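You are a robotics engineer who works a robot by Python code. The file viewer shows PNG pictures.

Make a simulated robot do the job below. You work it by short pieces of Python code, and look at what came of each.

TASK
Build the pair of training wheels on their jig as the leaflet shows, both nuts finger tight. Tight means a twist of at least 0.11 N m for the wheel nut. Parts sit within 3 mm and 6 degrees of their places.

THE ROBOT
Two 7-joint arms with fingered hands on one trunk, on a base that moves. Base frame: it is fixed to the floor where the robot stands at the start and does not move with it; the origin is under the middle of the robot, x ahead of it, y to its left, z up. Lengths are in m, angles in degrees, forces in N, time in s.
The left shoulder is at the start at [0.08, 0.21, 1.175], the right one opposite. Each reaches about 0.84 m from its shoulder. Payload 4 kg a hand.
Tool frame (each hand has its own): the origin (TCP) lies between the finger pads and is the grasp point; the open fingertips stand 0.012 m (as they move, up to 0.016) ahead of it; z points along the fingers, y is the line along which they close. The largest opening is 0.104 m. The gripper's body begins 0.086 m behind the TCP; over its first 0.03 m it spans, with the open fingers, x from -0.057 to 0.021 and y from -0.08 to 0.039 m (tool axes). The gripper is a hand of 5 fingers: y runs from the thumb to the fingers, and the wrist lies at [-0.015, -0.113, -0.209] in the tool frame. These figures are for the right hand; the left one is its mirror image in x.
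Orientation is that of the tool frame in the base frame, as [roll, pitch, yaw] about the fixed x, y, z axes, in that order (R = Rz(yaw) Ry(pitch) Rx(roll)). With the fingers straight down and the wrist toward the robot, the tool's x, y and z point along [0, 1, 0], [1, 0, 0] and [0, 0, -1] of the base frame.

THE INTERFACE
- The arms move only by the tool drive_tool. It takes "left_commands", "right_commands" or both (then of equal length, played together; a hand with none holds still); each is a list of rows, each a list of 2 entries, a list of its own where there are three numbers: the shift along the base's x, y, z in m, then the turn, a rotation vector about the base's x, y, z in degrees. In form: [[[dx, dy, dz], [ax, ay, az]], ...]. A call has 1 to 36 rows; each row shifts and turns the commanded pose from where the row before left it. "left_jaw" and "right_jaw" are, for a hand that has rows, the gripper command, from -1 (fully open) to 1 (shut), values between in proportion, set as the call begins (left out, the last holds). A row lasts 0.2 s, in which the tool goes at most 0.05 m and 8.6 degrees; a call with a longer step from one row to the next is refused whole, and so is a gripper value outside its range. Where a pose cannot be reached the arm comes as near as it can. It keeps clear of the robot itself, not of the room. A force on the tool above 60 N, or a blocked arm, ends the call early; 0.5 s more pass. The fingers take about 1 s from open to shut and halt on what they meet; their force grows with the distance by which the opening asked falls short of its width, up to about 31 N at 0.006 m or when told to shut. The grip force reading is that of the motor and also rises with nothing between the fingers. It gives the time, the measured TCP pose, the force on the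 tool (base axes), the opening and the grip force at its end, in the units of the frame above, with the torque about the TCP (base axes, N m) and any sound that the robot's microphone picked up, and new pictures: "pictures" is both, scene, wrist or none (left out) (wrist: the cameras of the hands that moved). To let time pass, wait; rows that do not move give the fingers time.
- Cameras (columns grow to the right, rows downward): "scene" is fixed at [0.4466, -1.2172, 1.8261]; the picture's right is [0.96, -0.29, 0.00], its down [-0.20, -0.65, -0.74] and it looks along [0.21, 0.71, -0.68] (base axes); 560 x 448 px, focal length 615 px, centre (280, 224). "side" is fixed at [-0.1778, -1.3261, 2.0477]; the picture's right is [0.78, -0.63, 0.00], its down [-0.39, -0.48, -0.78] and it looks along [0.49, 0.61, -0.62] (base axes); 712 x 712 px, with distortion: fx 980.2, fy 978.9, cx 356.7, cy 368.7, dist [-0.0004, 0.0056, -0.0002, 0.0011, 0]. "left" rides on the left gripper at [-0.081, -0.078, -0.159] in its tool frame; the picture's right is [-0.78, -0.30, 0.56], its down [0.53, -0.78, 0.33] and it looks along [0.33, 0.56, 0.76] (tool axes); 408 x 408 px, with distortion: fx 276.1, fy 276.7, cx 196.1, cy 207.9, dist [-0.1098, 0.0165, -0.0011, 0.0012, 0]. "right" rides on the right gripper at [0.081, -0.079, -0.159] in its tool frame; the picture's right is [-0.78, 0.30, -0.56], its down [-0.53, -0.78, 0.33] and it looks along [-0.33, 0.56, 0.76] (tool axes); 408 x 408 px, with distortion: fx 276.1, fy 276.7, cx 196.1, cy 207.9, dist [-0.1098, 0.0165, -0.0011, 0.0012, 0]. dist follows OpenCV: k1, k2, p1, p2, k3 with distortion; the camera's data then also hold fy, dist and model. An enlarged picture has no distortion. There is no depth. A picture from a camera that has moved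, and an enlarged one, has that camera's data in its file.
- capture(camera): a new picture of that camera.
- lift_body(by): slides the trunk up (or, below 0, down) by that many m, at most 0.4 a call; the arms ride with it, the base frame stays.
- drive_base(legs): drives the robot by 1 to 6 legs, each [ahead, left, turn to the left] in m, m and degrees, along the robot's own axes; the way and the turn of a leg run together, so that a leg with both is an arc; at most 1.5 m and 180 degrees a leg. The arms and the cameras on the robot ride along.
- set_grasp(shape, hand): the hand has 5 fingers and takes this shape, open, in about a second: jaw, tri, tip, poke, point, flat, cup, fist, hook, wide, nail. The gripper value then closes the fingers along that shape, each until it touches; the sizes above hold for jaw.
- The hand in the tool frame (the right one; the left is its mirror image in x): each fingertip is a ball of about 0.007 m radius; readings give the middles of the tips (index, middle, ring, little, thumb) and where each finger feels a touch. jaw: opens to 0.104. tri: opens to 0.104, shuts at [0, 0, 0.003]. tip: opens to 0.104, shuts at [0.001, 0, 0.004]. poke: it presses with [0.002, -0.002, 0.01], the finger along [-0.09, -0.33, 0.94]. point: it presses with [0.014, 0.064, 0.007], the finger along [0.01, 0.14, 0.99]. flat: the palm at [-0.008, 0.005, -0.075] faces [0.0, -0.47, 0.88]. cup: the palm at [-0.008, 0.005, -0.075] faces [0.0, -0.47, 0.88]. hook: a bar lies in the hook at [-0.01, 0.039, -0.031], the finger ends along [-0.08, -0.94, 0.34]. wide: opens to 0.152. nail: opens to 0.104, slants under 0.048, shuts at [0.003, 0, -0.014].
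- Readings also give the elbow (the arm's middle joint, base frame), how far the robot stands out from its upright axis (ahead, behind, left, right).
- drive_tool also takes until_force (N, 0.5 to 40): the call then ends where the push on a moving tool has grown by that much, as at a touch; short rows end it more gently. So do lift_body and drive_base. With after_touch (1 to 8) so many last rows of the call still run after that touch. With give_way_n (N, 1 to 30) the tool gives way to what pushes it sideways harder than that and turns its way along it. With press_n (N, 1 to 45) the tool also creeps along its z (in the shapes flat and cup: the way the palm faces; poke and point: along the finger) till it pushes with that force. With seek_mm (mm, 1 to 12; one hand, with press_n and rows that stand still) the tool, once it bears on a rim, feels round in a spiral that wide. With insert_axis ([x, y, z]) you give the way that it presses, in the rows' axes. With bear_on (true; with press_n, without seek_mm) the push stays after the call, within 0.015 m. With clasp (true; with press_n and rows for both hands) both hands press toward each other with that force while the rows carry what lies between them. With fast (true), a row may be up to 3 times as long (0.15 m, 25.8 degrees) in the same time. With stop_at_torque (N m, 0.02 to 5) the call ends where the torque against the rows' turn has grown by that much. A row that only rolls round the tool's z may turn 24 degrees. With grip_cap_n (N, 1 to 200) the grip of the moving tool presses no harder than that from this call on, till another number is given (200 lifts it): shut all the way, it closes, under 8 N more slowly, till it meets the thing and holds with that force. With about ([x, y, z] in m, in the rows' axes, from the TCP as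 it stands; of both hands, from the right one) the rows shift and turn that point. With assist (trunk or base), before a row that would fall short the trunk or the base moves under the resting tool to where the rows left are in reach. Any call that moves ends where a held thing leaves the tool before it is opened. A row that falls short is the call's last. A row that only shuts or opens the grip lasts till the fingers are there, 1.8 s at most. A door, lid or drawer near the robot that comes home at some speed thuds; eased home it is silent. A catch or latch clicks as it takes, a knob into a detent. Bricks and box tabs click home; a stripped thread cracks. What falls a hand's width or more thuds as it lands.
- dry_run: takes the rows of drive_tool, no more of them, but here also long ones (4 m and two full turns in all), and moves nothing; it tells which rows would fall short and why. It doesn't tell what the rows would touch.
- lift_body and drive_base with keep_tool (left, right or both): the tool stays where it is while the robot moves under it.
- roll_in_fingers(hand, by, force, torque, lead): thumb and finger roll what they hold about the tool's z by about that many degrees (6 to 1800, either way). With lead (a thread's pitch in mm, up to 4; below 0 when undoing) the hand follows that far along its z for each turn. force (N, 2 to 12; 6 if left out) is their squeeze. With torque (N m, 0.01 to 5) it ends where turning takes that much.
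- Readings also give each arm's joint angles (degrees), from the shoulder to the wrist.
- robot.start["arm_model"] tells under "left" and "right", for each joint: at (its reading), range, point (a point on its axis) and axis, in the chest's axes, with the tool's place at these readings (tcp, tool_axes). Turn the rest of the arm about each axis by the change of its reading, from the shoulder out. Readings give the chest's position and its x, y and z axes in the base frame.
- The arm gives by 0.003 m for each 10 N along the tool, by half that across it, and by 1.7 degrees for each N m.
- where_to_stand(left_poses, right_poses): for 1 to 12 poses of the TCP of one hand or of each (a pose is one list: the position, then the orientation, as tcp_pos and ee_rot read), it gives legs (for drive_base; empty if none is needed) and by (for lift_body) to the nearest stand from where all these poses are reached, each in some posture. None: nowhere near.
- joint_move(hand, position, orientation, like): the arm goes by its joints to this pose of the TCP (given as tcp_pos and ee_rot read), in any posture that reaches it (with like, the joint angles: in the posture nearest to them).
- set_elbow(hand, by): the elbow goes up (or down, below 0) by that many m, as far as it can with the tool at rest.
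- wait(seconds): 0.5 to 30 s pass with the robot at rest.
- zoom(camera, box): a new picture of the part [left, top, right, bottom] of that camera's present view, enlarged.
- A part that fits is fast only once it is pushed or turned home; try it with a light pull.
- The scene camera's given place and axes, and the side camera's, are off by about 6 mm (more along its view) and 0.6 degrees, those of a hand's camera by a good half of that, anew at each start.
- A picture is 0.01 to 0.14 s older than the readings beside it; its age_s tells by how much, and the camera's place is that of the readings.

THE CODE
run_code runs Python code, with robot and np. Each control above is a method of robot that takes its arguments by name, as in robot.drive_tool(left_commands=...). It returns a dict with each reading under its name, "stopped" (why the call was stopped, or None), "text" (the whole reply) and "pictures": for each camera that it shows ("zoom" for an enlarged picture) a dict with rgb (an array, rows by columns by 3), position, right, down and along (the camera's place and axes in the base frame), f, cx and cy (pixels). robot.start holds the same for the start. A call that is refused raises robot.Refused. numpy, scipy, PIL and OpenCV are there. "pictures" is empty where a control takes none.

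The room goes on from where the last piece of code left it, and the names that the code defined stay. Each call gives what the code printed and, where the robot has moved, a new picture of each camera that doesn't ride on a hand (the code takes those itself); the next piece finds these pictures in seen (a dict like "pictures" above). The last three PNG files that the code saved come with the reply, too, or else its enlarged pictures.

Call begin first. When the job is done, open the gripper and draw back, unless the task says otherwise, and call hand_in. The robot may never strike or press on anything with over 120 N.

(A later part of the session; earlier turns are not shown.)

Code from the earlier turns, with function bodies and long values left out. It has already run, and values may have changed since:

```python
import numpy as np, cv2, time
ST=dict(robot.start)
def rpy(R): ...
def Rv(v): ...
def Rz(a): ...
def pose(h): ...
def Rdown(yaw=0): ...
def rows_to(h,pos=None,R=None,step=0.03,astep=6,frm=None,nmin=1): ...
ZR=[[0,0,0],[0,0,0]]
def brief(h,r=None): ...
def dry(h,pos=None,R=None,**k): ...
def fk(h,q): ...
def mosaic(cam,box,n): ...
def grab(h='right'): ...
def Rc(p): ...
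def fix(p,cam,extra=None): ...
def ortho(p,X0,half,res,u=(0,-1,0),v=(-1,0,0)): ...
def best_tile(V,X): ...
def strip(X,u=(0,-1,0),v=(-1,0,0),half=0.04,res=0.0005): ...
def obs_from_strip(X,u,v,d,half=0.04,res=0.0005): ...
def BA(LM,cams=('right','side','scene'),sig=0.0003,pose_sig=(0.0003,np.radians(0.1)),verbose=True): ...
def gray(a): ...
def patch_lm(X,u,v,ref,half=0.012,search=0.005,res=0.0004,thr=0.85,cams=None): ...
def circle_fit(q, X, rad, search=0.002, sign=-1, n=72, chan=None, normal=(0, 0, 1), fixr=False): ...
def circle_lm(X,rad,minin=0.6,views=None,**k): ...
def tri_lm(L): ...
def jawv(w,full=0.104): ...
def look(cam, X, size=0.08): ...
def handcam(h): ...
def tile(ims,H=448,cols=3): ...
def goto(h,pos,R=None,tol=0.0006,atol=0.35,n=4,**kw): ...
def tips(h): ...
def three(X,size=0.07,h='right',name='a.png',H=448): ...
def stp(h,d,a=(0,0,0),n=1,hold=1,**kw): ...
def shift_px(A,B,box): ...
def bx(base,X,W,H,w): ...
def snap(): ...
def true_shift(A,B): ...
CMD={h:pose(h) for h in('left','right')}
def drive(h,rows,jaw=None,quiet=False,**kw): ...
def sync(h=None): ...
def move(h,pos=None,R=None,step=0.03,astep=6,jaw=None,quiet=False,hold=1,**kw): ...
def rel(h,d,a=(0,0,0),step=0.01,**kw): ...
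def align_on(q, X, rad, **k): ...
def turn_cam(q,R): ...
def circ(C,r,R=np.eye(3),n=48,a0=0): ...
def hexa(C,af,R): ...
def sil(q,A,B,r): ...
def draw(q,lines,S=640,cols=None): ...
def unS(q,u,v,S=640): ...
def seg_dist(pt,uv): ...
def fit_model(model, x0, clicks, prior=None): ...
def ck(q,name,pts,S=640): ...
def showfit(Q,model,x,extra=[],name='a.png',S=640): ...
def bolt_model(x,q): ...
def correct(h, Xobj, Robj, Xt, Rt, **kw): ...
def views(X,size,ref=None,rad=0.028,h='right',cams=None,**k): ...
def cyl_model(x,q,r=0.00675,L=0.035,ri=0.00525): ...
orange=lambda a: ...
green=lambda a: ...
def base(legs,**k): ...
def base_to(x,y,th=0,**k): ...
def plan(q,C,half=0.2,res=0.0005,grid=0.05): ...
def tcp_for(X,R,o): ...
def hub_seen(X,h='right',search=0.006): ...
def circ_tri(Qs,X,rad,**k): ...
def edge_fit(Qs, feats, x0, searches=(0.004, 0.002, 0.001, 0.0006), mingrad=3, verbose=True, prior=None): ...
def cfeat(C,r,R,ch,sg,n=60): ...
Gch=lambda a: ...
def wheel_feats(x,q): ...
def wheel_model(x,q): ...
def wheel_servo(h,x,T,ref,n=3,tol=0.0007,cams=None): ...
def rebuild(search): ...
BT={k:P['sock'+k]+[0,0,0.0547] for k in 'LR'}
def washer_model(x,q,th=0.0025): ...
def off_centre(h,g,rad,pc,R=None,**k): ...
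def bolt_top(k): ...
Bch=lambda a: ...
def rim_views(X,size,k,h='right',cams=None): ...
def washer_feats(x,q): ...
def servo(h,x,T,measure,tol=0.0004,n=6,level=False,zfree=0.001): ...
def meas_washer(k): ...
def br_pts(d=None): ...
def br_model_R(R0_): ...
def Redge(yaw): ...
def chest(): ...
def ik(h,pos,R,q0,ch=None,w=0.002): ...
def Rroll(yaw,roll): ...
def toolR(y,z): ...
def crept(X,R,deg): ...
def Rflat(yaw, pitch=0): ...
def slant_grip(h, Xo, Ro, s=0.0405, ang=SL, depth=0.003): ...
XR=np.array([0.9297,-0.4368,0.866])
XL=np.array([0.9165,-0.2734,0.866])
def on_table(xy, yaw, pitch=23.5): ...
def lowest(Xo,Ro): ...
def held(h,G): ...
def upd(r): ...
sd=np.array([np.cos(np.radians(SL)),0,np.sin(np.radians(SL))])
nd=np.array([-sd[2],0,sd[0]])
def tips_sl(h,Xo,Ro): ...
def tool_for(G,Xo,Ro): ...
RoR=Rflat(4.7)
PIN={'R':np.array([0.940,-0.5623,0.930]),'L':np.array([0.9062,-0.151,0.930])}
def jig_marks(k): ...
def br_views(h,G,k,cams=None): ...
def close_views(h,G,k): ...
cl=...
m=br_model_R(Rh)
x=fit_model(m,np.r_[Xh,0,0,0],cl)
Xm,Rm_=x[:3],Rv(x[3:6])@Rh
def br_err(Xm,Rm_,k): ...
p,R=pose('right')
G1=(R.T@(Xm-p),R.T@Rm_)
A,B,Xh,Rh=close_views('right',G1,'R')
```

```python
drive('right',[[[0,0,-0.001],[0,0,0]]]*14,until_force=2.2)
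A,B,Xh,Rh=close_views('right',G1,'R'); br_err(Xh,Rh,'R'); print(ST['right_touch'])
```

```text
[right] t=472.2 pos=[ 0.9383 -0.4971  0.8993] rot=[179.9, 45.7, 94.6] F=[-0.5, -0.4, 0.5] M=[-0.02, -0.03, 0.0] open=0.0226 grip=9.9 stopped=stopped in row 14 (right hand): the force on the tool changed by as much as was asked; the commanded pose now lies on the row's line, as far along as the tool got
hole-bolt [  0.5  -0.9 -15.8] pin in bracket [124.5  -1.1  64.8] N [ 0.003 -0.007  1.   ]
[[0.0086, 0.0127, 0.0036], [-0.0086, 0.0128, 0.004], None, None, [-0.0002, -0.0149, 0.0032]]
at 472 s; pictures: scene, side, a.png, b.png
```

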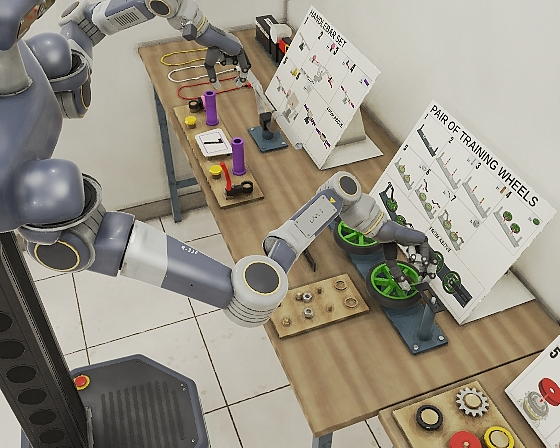

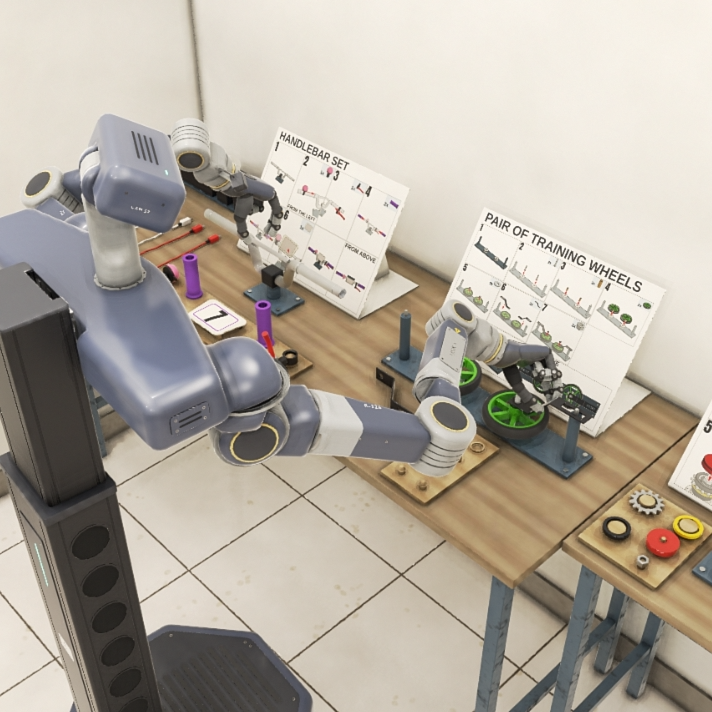

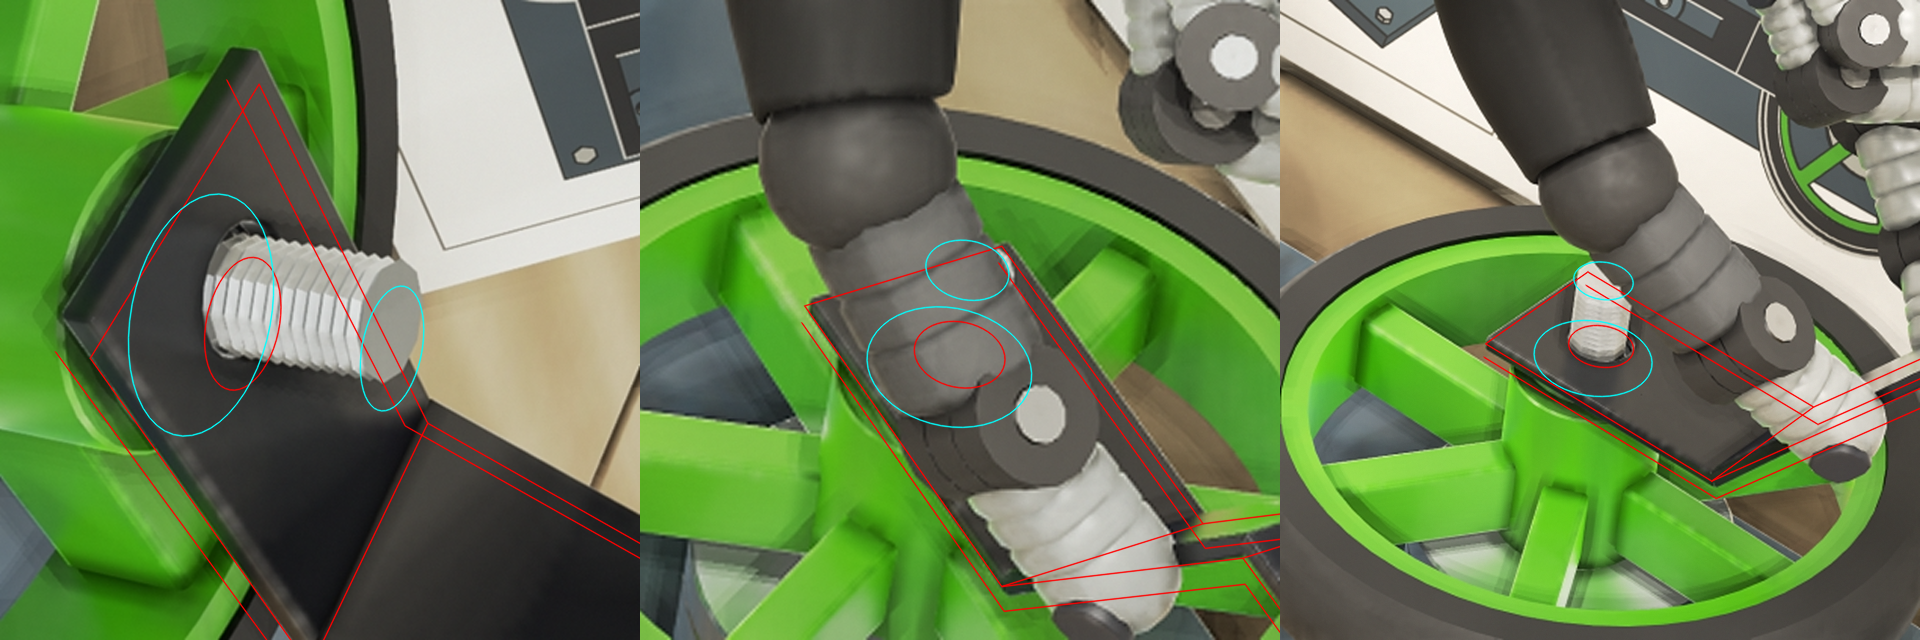

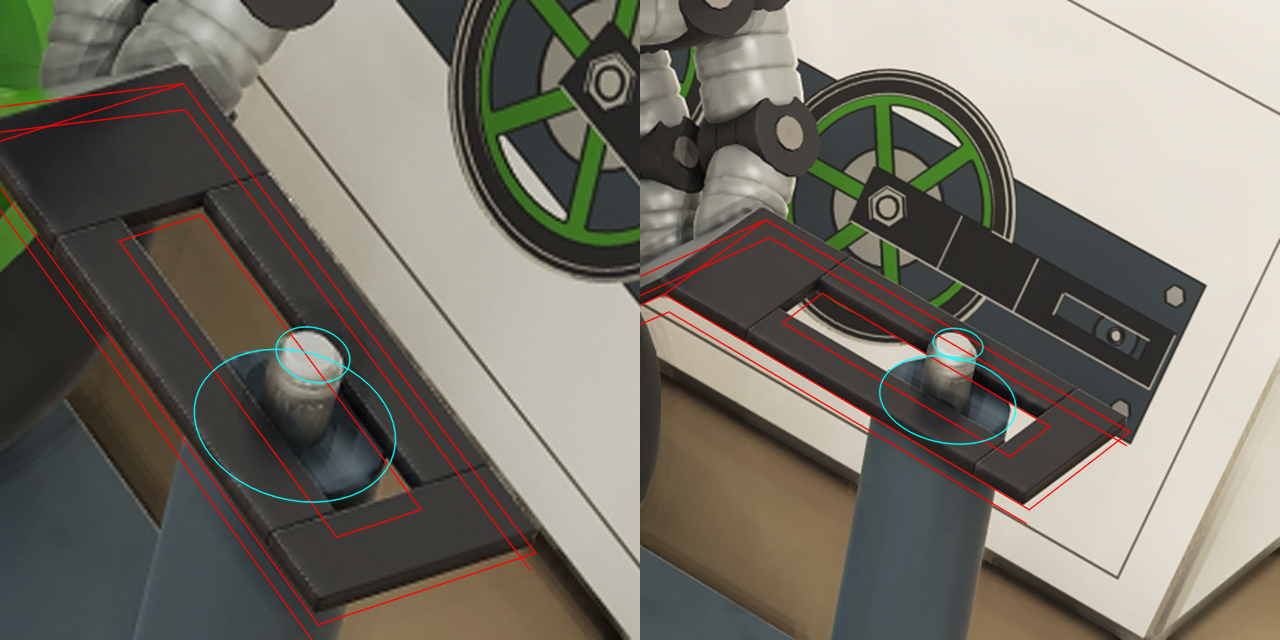

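```python
drive('right',[ZR]*3,jaw=jawv(0.046))
p,R=pose('right')
move('right',p-0.03*R[:,2]+[0,0,0.02],R,step=0.008)
move('right',np.array([0.82,-0.40,1.03]),Rdown(0)@np.eye(3),step=0.03,astep=7)
print(ST['right_joint angles'])
Xc=XR+RoR@[0.065,0,0.02]
Q=[look('right',Xc,0.19),look('scene',Xc,0.19),look('side',Xc,0.19)]
showfit(Q,br_model_R(RoR),np.r_[XR+[0,0,0.0005],0,0,0])
```

```text
[right] t=474.1 pos=[ 0.9387 -0.4959  0.899 ] rot=[179.9, 45.7, 94.6] F=[-0.4, 0.1, 0.9] M=[-0.03, -0.01, 0.03] open=0.0453 grip=0.1 stopped=None
[right] t=476.3 pos=[ 0.9373 -0.4743  0.9394] rot=[179.9, 45.7, 94.5] F=[-0.2, -0.9, 0.1] M=[-0.03, -0.01, 0.0] open=0.0453 grip=0.0 stopped=None
[right] t=478.3 pos=[ 0.8191 -0.4001  1.0298] rot=[-179.9, 0.4, 90.2] F=[-0.3, -0.7, -0.4] M=[-0.01, -0.03, 0.03] open=0.0453 grip=0.1 stopped=None
[28.3, 69.5, -52.5, 93.4, 38.9, -99.3, 38.6]
at 478 s; pictures: scene, side, a.png
```

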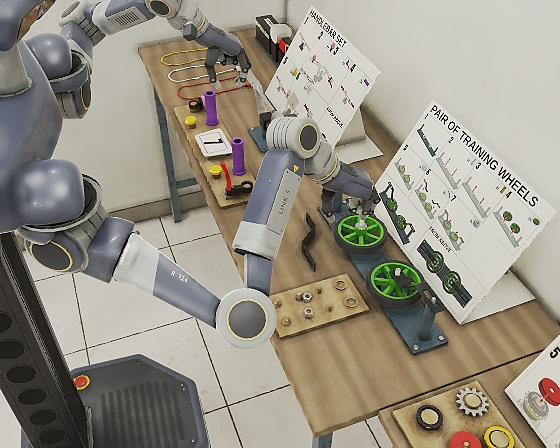

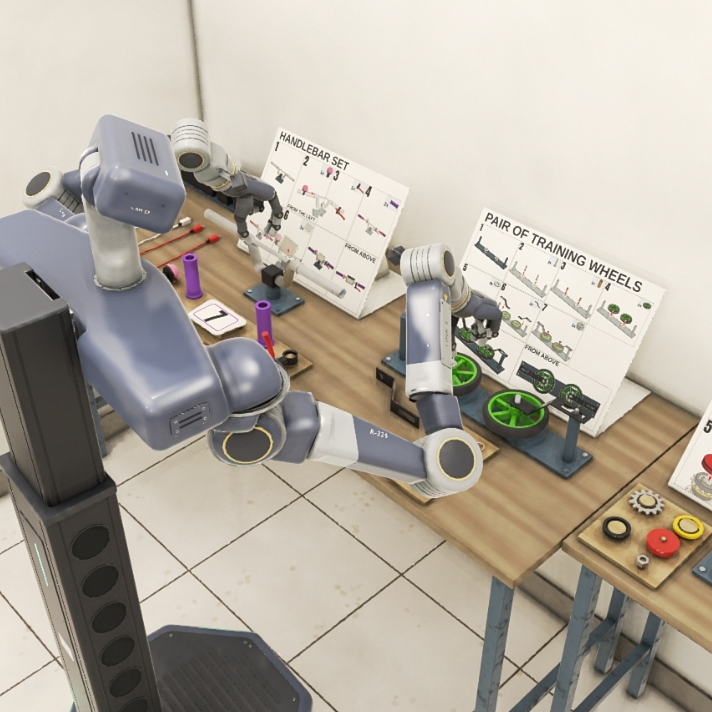

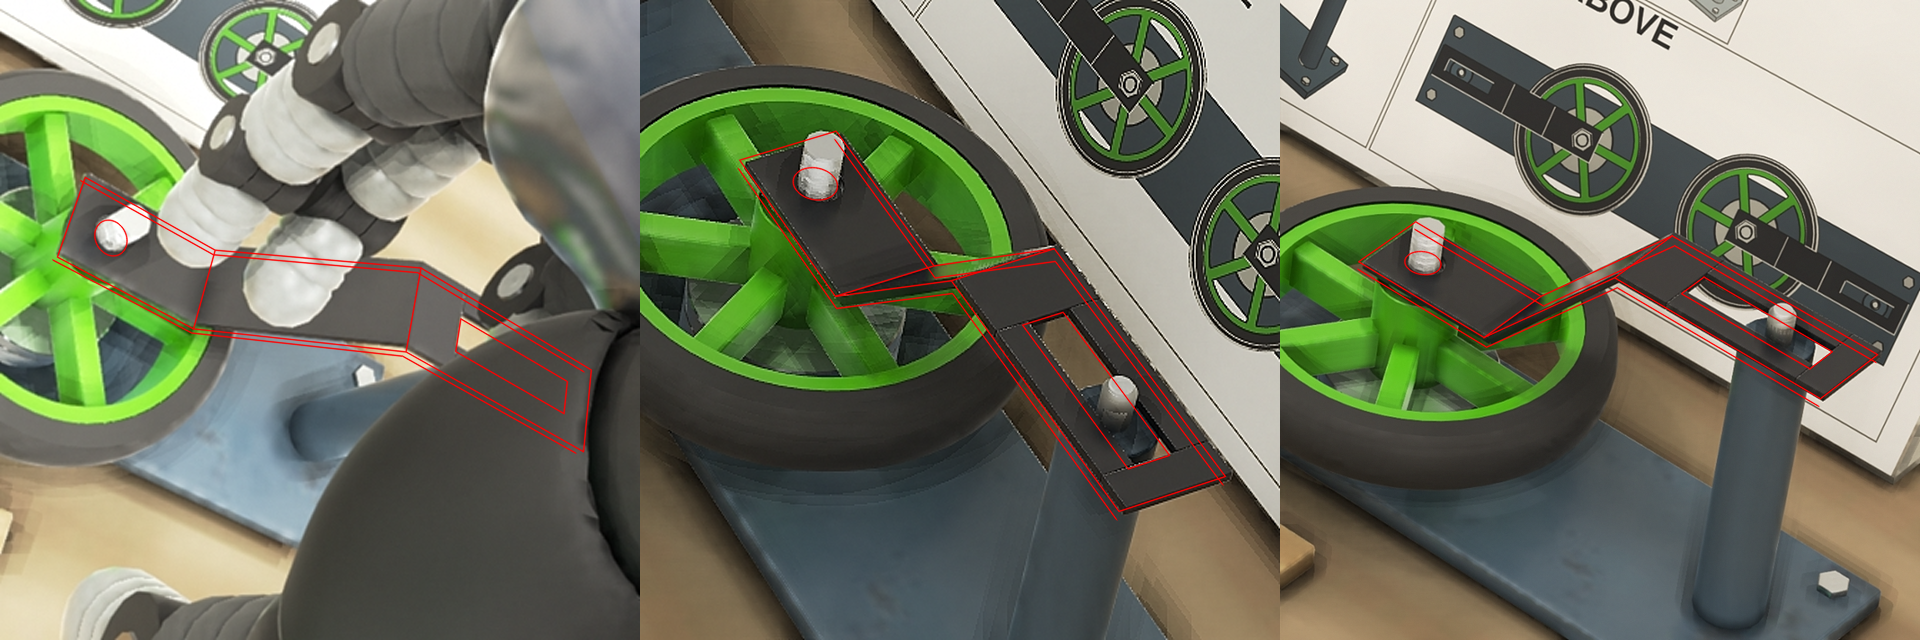

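```python
Xe=np.array([0.826,-0.171,0.8158]); Re=Redge(4.7); Xc=Xe+Re@[0.065,0,0.025]
Q=[look('right',Xc,0.19),look('scene',Xc,0.19),look('left',Xc,0.19)]
showfit(Q,br_model_R(Re),np.r_[Xe,0,0,0])
def thick_grip(Xo,Ro,s=0.039,w=0.0):
    c=np.array([0.0355,w,0])+s*sd; Rt=toolR(-nd,[0,-1,0]); return Xo+Ro@(c-0.003*Rt[:,2]),Ro@Rt
pk,Rk=thick_grip(Xe,Re); RoL=Rflat(184.7); pp,Rp=thick_grip(XL,RoL); print(pk,rpy(Rk),pp,Rp.round(2))
c0,Rch=chest()
for bx_,by_ in [(0.251,-0.254),(0.25,-0.13),(0.22,-0.03),(0.25,0.07)]:
    for dz in(0,-0.08):
        ch=(np.array([bx_,by_,c0[2]+dz]),Rch); print((bx_,by_,dz))
        for nm,(a,b) in dict(pick=(pk,Rk),place=(pp,Rp)).items():
            q,e,pts=ik('right',a,b,np.array([65,75,-75,100,60,-70,20.]),ch); print('   ',nm,q.round(),round(e,2),'elbow',pts[3].round(2),'wrist',pts[5].round(2))
```

```text
[ 0.8013 -0.2339  0.8188] [180.       0.      44.9571] [ 0.9085 -0.2131  0.8958] [[ 0.05 -0.06  1.  ]
 [-0.64  0.76  0.08]
 [-0.76 -0.65  0.  ]]
(0.251, -0.254, 0)
    pick [ -8.  73. -94.  58.  44. -93. 115.] 0.0 elbow [ 0.62 -0.44  1.09] wrist [ 0.71 -0.16  1.03]
    place [ 19.  52. -82.  75.   9. -27. -77.] 0.0 elbow [ 0.54 -0.56  0.99] wrist [ 0.71 -0.31  0.98]
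(0.251, -0.254, -0.08)
    pick [  -6.   82.  -92.   64.   50. -100.  113.] 0.0 elbow [ 0.63 -0.45  1.05] wrist [ 0.71 -0.16  1.03]
    place [ 21.  64. -84.  83.  20. -35. -76.] 0.0 elbow [ 0.57 -0.58  0.96] wrist [ 0.71 -0.31  0.98]
(0.25, -0.13, 0)
    pick [ 16.  72. -98.  77.  40. -91. 112.] 0.0 elbow [ 0.6  -0.44  1.09] wrist [ 0.71 -0.16  1.03]
    place [  42.   48.  -83.   82.   41.  -22. -117.] 0.0 elbow [ 0.48 -0.5   0.97] wrist [ 0.71 -0.31  0.98]
(0.25, -0.13, -0.08)
    pick [ 17.  82. -94.  82.  47. -98. 110.] 0.0 elbow [ 0.6  -0.44  1.05] wrist [ 0.71 -0.16  1.03]
    place [  42.   58.  -81.   90.   42.  -31. -107.] 0.0 elbow [ 0.5  -0.52  0.93] wrist [ 0.71 -0.31  0.98]
(0.22, -0.03, 0)
    pick [ 31.  72. -98.  77.  37. -83. 100.] 0.0 elbow [ 0.53 -0.4   1.08] wrist [ 0.71 -0.16  1.03]
    place [  46.   76. -114.   73.   42.    5.  -84.] 0.01 elbow [ 0.49 -0.46  1.11] wrist [ 0.71 -0.31  0.98]
(0.22, -0.03, -0.08)
    pick [ 32.  77. -89.  82.  40. -93.  95.] 0.01 elbow [ 0.54 -0.41  1.03] wrist [ 0.71 -0.16  1.03]
    place [  49.   54.  -70.   81.   71.  -35. -146.] 0.0 elbow [ 0.44 -0.43  0.91] wrist [ 0.71 -0.31  0.98]
(0.25, 0.07, 0)
    pick [  50.   70. -100.   86.   33.  -78.   92.] 0.0 elbow [ 0.49 -0.37  1.08] wrist [ 0.71 -0.16  1.03]
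    place [  58.   82. -121.   73.   28.   18.  -69.] 0.0 elbow [ 0.47 -0.4   1.14] wrist [ 0.71 -0.31  0.98]
(0.25, 0.07, -0.08)
    pick [ 50.  79. -93.  91.  42. -86.  89.] 0.0 elbow [ 0.5  -0.38  1.04] wrist [ 0.71 -0.16  1.03]
    place [  61.   51.  -65.   81.   85.  -46. -166.] 0.0 elbow [ 0.42 -0.35  0.9 ] wrist [ 0.71 -0.31  0.98]
at 478 s; pictures: a.png
```

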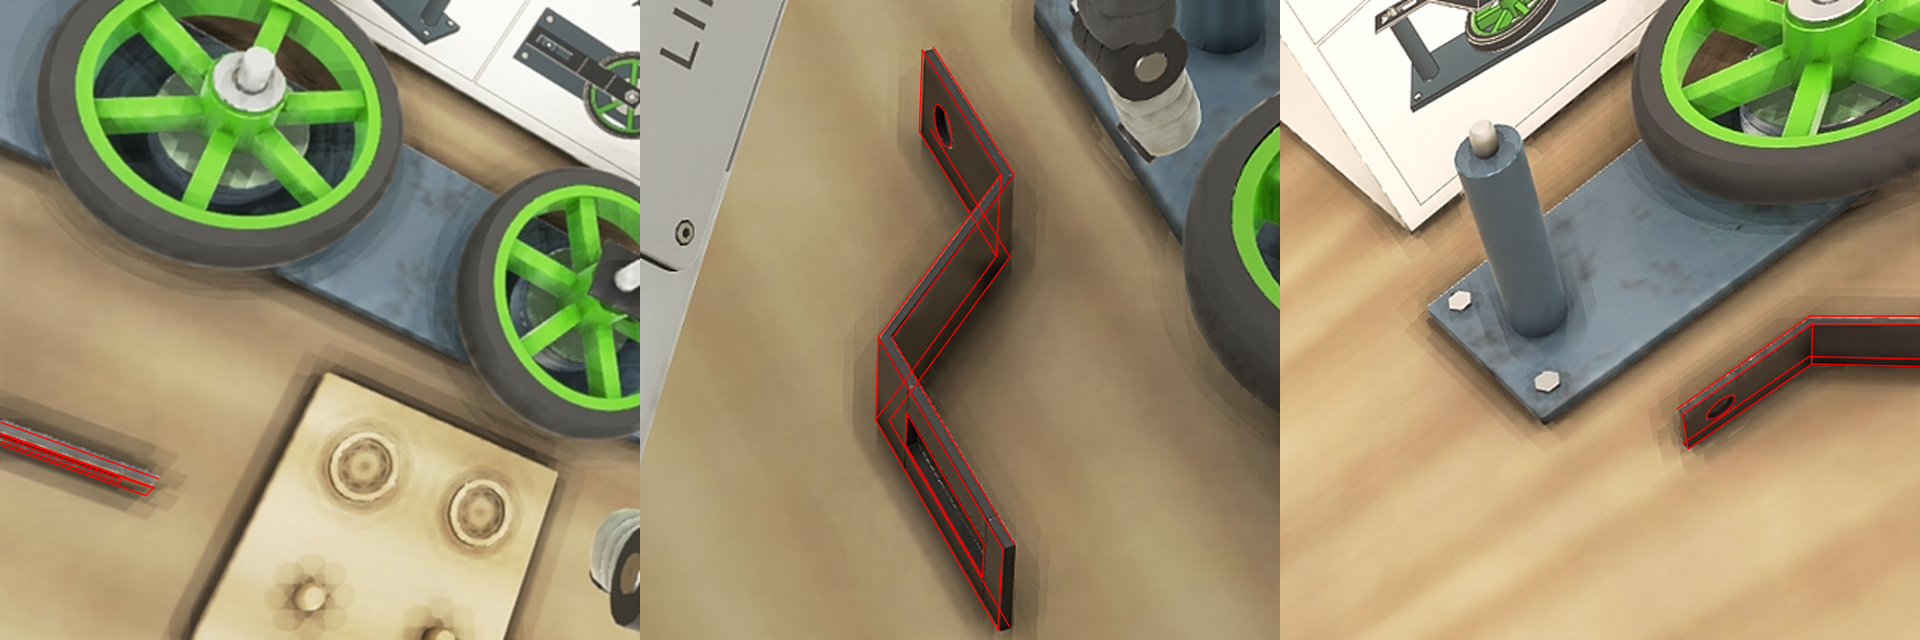

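```python
sync()
move('left',np.array([0.62,0.14,1.10]),Rdown(0),step=0.04)
pk,Rk=thick_grip(Xe,Re,s=0.0375,w=0.0)
dry('right',pk+[0,0,0.07],Rk)
move('right',np.array([0.80,-0.26,0.97]),Rk,step=0.03,astep=7,jaw=jawv(0.03))
move('right',pk+[0,0,0.035],Rk,step=0.015)
print(ST['right_joint angles'],ST['right_elbow'])
Xc=Xe+Re@[0.06,0,0.025]
Q=[look('right',Xc,0.15),look('scene',Xc,0.15),look('side',Xc,0.15)]
showfit(Q,br_model_R(Re),np.r_[Xe,0,0,0]); print(tips_sl('right',Xe,Re))
```

```text
[left] t=479.8 pos=[0.6217 0.1403 1.099 ] rot=[179.9, 0.2, 90.1] F=[0.5, 0.3, 0.3] M=[-0.01, -0.02, 0.0] open=0.0339 grip=0.1 stopped=None
every row is in reach
right fingertips at the last pose, as now bent (base frame): [[0.829, -0.248, 0.886], [0.816, -0.261, 0.886], [0.779, -0.246, 0.945], [0.77, -0.253, 0.952], [0.779, -0.211, 0.887]]
[right] t=481.8 pos=[ 0.8001 -0.2602  0.9708] rot=[179.8, -0.2, 45.0] F=[0.2, 0.2, -0.6] M=[-0.03, 0.02, -0.01] open=0.03 grip=0.1 stopped=None
[right] t=483.8 pos=[ 0.8028 -0.2342  0.8545] rot=[179.8, -0.2, 45.0] F=[-0.6, -0.3, -0.5] M=[0.04, 0.03, 0.01] open=0.03 grip=0.1 stopped=None
[-7.5, 67.4, -76.7, 61.6, 28.6, -102.6, 107.3] [0.605, -0.4441, 1.0539]
[[ 28.8  34.7 -23.4]
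 [ 46.5  34.3 -23.3]
 [ 38.6  35.6  22.4]]
at 484 s; pictures: scene, side, a.png
```

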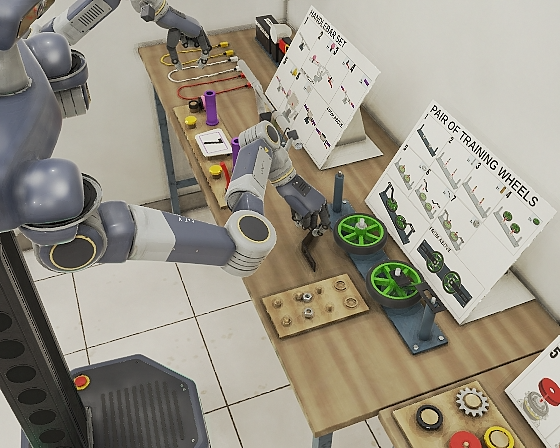

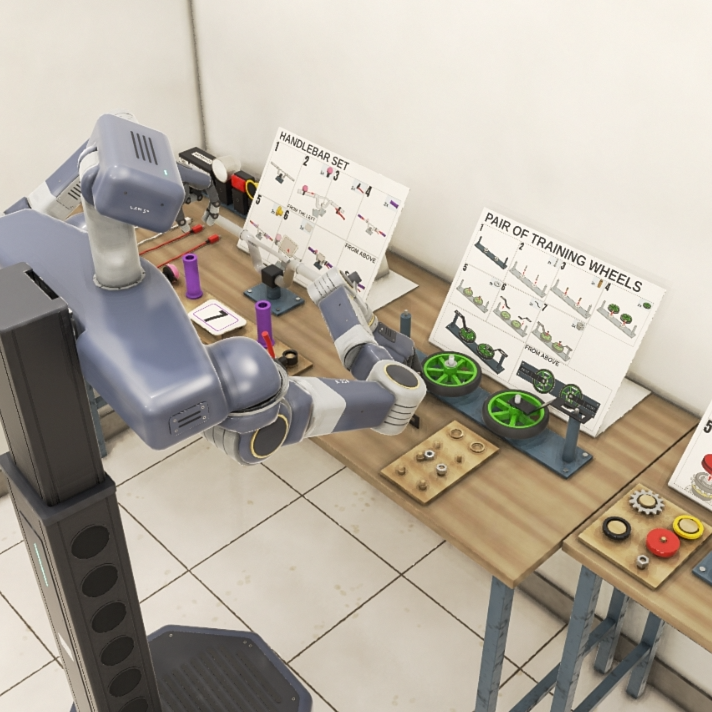

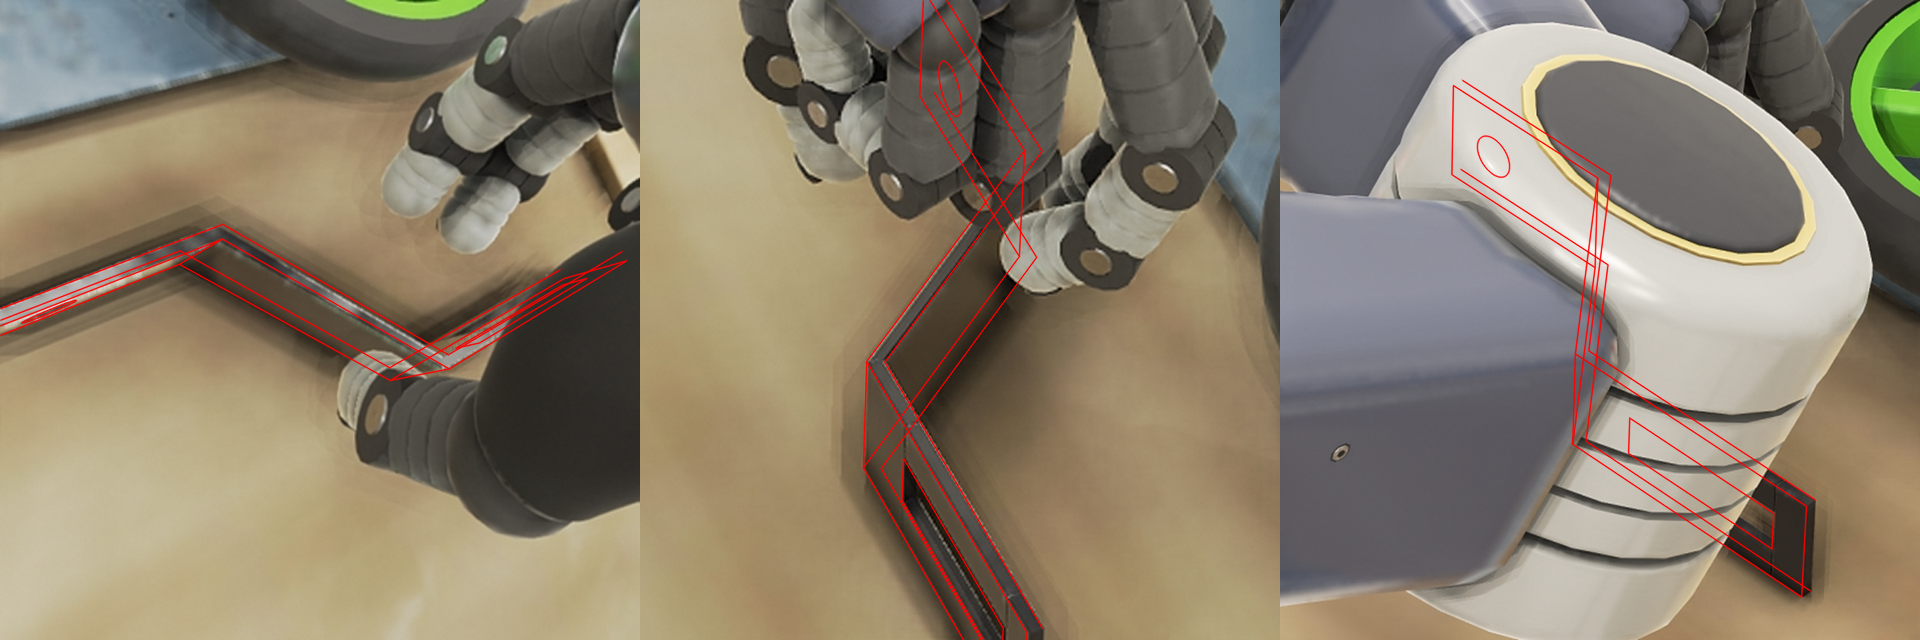

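```python
move('right',pk+[0.0005,-0.0005,0.0005],Rk,step=0.008,jaw=jawv(0.02),hold=2); print(tips_sl('right',Xe,Re))
drive('right',[ZR]*2,jaw=jawv(0.009)); print(tips_sl('right',Xe,Re),ST['right_touch'])
drive('right',[ZR],jaw=1,grip_cap_n=12); print(tips_sl('right',Xe,Re),ST['right_touch'])
Q=[look('right',Xc,0.17),look('scene',Xc,0.17),look('side',Xc,0.17)]
showfit(Q,br_model_R(Re),np.r_[Xe,0,0,0])
```

```text
[right] t=485.4 pos=[ 0.8018 -0.2331  0.8193] rot=[179.9, -0.1, 45.0] F=[0.2, -0.3, 0.4] M=[0.0, 0.01, 0.03] open=0.0194 grip=0.0 stopped=None
[[ 29.2  -1.  -17.8]
 [ 45.8  -0.5 -16.6]
 [ 38.1  -0.   18.8]]
[right] t=486.4 pos=[ 0.8019 -0.2331  0.8195] rot=[179.9, -0.1, 45.0] F=[0.1, 0.1, -0.1] M=[0.02, 0.0, 0.01] open=0.01 grip=0.0 stopped=None
[[ 28.9  -0.2 -10.4]
 [ 46.3  -0.6 -11.2]
 [ 38.4   1.2  12. ]] None
[right] t=487.3 pos=[ 0.8019 -0.233   0.8192] rot=[179.9, -0.1, 45.0] F=[-0.1, 0.3, -0.9] M=[0.0, -0.02, -0.02] open=0.0008 grip=12.3 stopped=None
[[28.8 -0.3 -6. ]
 [46.6 -0.3 -6. ]
 [38.   0.1  8.2]] [[0.0075, 0.0009, 0.0033], [-0.0088, 0.0013, 0.0036], None, None, [0.0001, -0.002, 0.003]]
at 487 s; pictures: scene, side, a.png
```

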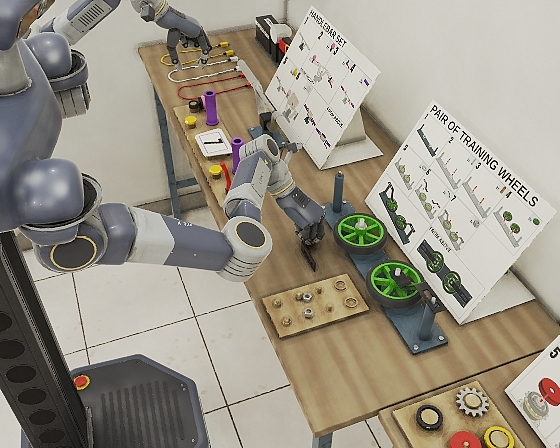

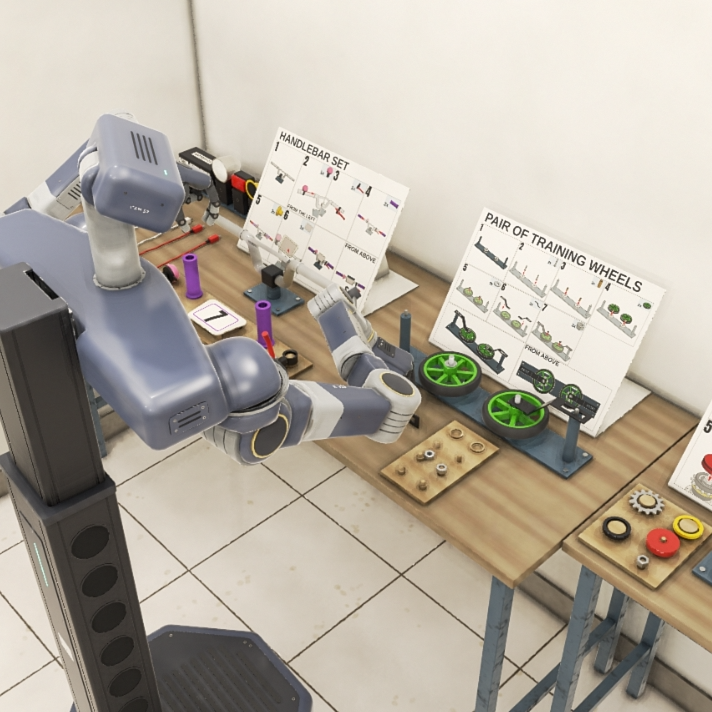

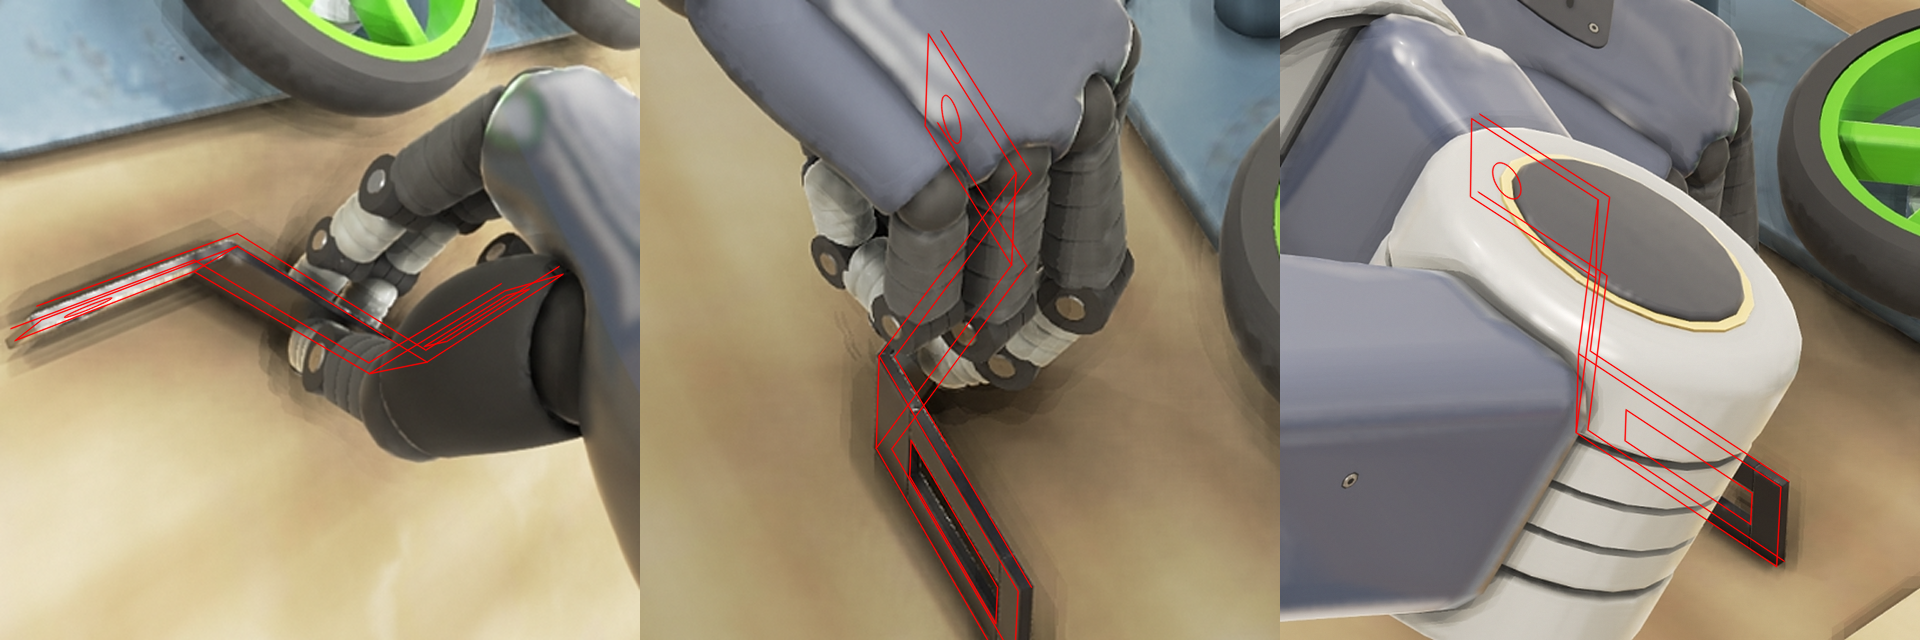

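```python
p,R=pose('right'); G2=(R.T@(Xe+Re@(0.001*nd)-p),R.T@Re)
rel('right',[0,0,0.025],step=0.008)
drive('right',[ZR]*6); print(ST['right_touch'],ST['right_fingertips'])
Xh,Rh=held('right',G2); Xc=Xh+Rh@[0.065,0,0.025]
Q=[look('right',Xh+Rh@[0.045,0,0.02],0.15),look('scene',Xc,0.19),look('side',Xc,0.19)]
showfit(Q,br_model_R(Rh),np.r_[Xh,0,0,0])
def turn_rows(t0,t1,n,frm):
    rows=[]; p,R=frm
    for t in np.linspace(t0,t1,n+1)[1:]:
        f=np.clip((t-0.45)/0.55,0,1); Ro=Rz(180*t)@Re@Rv([-90*f,0,0]); Rt=Ro@G2[1].T
        pt=np.array([np.interp(t,[0,0.3,0.6,1],v) for v in([0.78,0.75,0.75,0.79],[-0.24,-0.26,-0.26,-0.23],[0.88,0.885,0.90,0.935])])
        rows+=rows_to('right',pt,Rt,0.04,8.4,frm=(p,R)); p,R=pt,Rt
    return rows,Ro
rows0=rows_to('right',np.array([0.78,-0.24,0.88]),CMD['right'][1],0.015,6,frm=CMD['right'])
rows,Ro=turn_rows(0,1,32,(np.array([0.78,-0.24,0.88]),CMD['right'][1])); print(Ro.round(2),len(rows0),len(rows))
print(robot.dry_run(right_commands=rows0+rows)['text'])
```

```text
[right] t=488.6 pos=[ 0.8037 -0.234   0.8448] rot=[179.9, -0.1, 45.0] F=[-0.4, -0.6, -1.5] M=[-0.01, 0.0, -0.04] open=0.0005 grip=12.4 stopped=None
[right] t=489.9 pos=[ 0.8038 -0.2342  0.8445] rot=[179.9, -0.1, 45.0] F=[-0.3, 0.5, -0.2] M=[-0.03, 0.05, 0.01] open=0.0005 grip=11.8 stopped=None
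[[0.0082, 0.0011, 0.0041], [-0.0092, 0.0015, 0.0027], None, None, [-0.0001, -0.0018, 0.003]] [[0.0091, 0.0062, 0.0037], [-0.0087, 0.0062, 0.0037], [-0.0253, -0.0041, -0.0664], [-0.0369, -0.0066, -0.0709], [-0.0001, -0.0067, 0.0025]]
[[-0.08 -1.    0.  ]
 [ 1.   -0.08  0.  ]
 [ 0.    0.    1.  ]] 3 32
every row is in reach
right fingertips at the last pose, as now bent (base frame): [[0.795, -0.231, 0.925], [0.793, -0.219, 0.938], [0.724, -0.222, 0.957], [0.719, -0.216, 0.968], [0.794, -0.235, 0.94]]
at 490 s; pictures: scene, side, a.png
```

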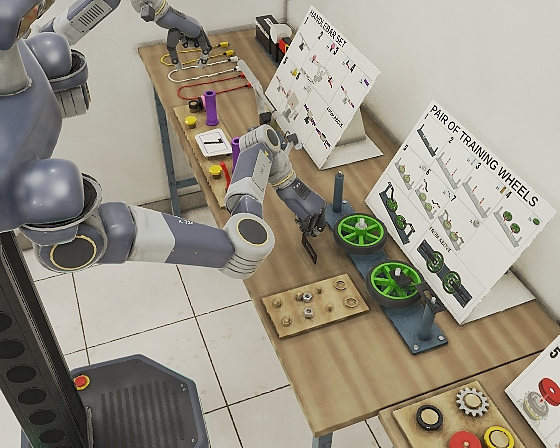

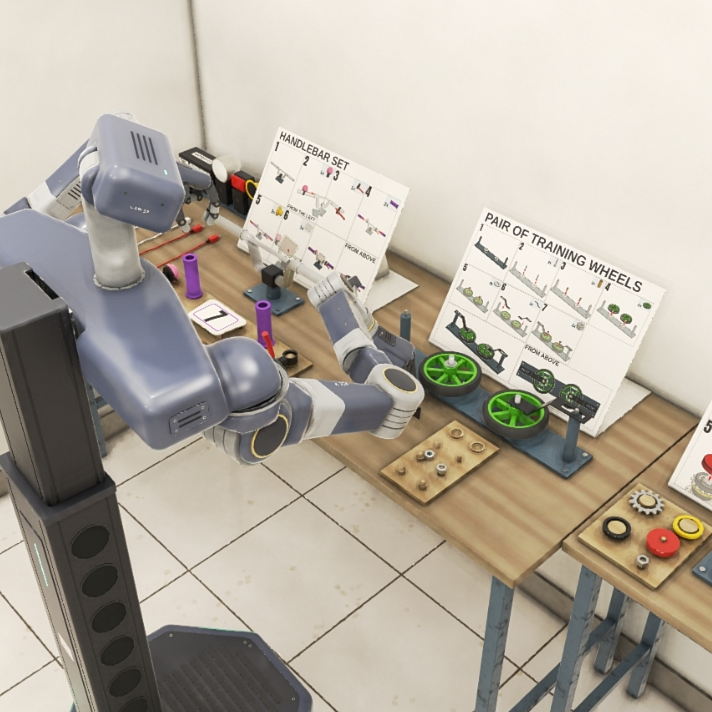

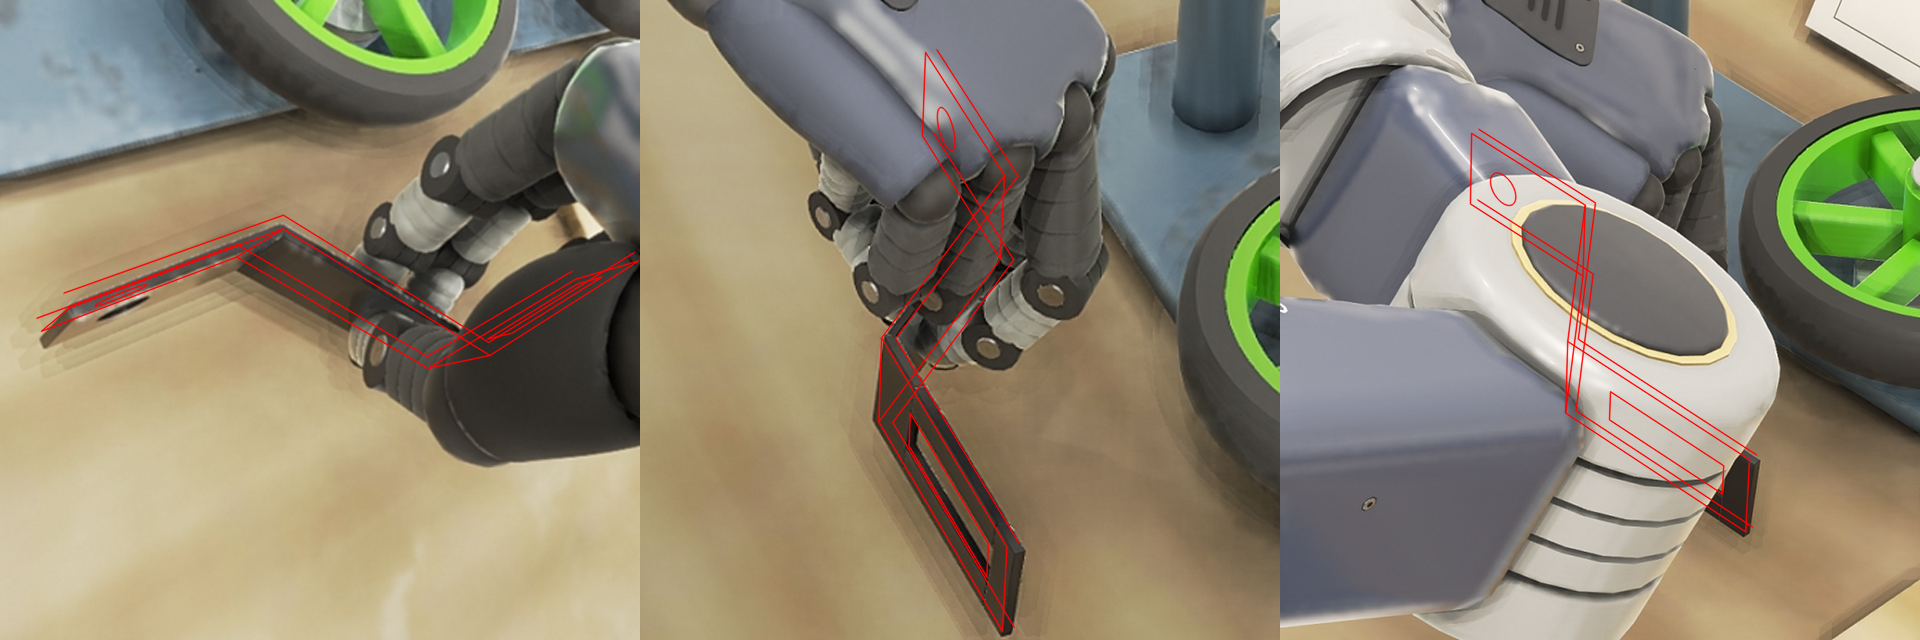

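```python
drive('right',rows0+rows[:19]+[ZR])
print(ST['right_touch'],ST['right_joint angles'],ST['right_elbow'])
Xh,Rh=held('right',G2); Xc=Xh+Rh@[0.065,0,0.025]
Q=[look('right',Xh+Rh@[0.045,0,0.02],0.15),look('scene',Xc,0.19),look('side',Xc,0.19)]
showfit(Q,br_model_R(Rh),np.r_[Xh,0,0,0])
```

```text
[right] t=495.1 pos=[ 0.7504 -0.2599  0.901 ] rot=[-164.4, 17.4, 154.5] F=[-0.4, 0.3, -1.3] M=[0.04, 0.01, 0.0] open=0.0011 grip=12.2 stopped=None
[[0.0089, 0.0001, 0.003], [-0.0083, 0.0006, 0.0025], None, None, [0.0008, -0.002, 0.0028]] [18.5, 81.6, -91.4, 90.7, 61.1, -69.8, 8.4] [0.603, -0.5778, 1.1319]
at 495 s; pictures: scene, side, a.png
```

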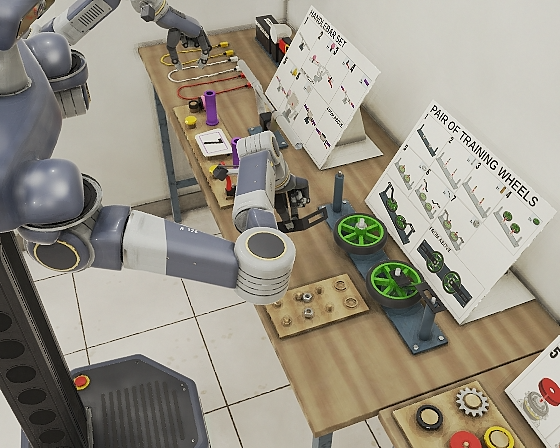

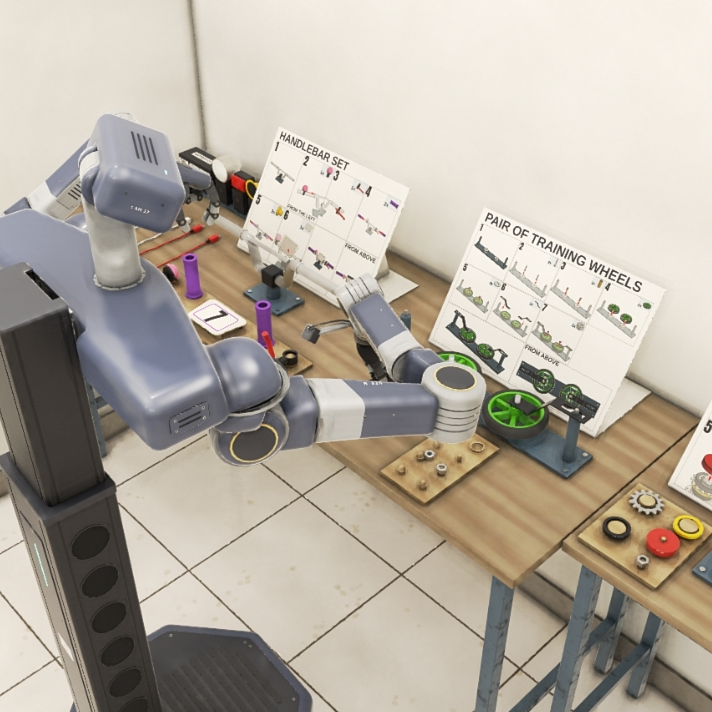

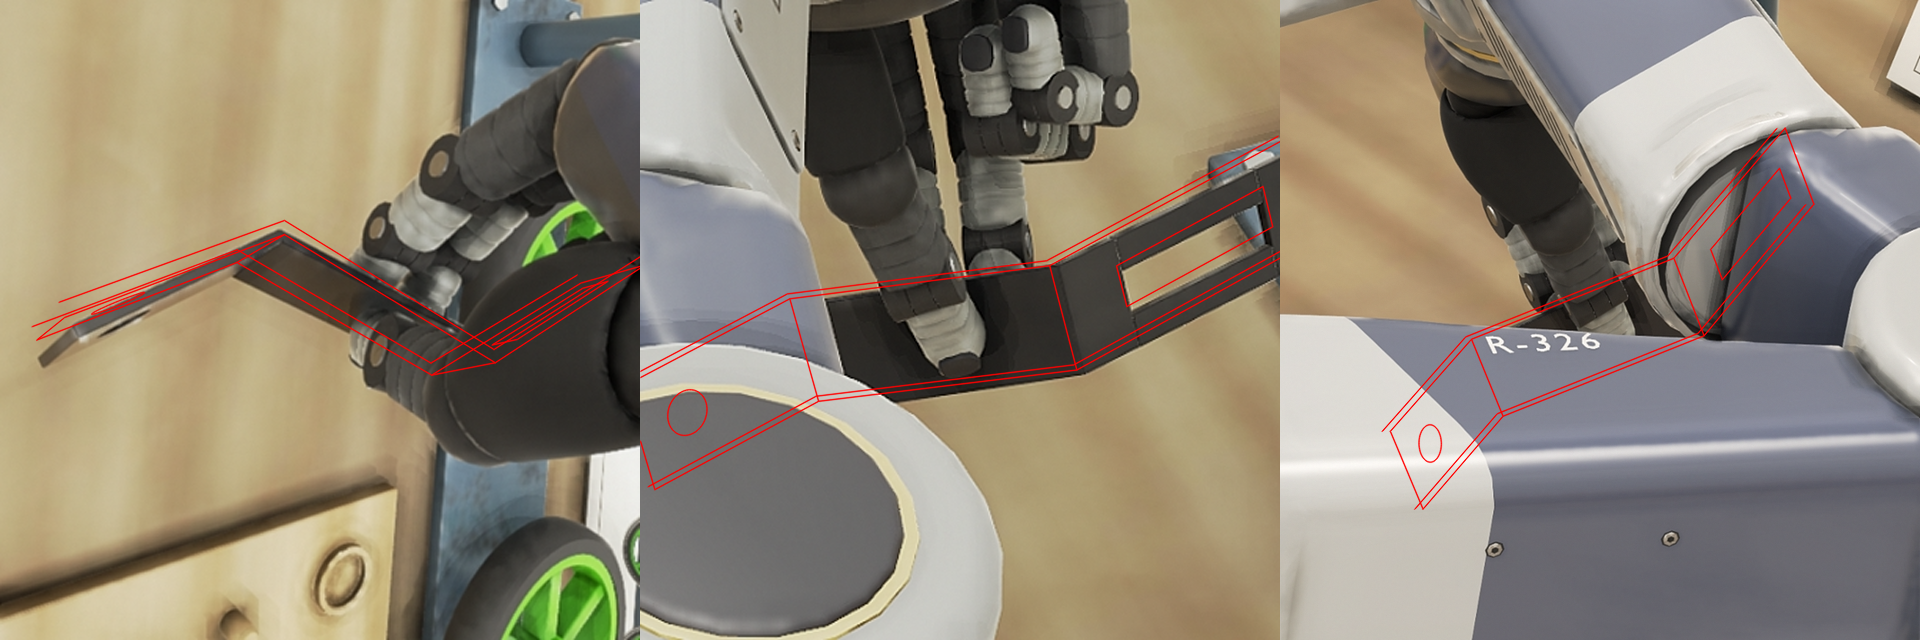

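```python
drive('right',rows[19:]+[ZR])
print(ST['right_touch'],ST['right_fingertips'],ST['right_joint angles'],ST['right_elbow'])
Xh,Rh=held('right',G2); Xc=Xh+Rh@[0.065,0,0.025]
Q=[look('right',Xh+Rh@[0.045,0,0.02],0.15),look('scene',Xc,0.19),look('side',Xc,0.19)]
showfit(Q,br_model_R(Rh),np.r_[Xh,0,0,0])
```

```text
[right] t=498.0 pos=[ 0.7915 -0.2309  0.9362] rot=[-90.4, 49.3, -85.8] F=[-0.1, -1.0, -1.3] M=[0.0, 0.02, -0.02] open=0.0 grip=12.4 stopped=None
[[0.0087, 0.0009, 0.0025], [-0.0081, 0.0007, 0.0023], None, None, [0.0009, -0.0017, 0.003]] [[0.0091, 0.0047, 0.0038], [-0.0084, 0.0056, 0.0041], [-0.0253, -0.0041, -0.0664], [-0.0369, -0.0066, -0.0709], [0.0016, -0.0072, 0.0026]] [20.7, 88.0, -122.1, 106.3, -6.4, -49.3, -13.8] [0.6046, -0.5871, 1.166]
at 498 s; pictures: scene, side, a.png
```

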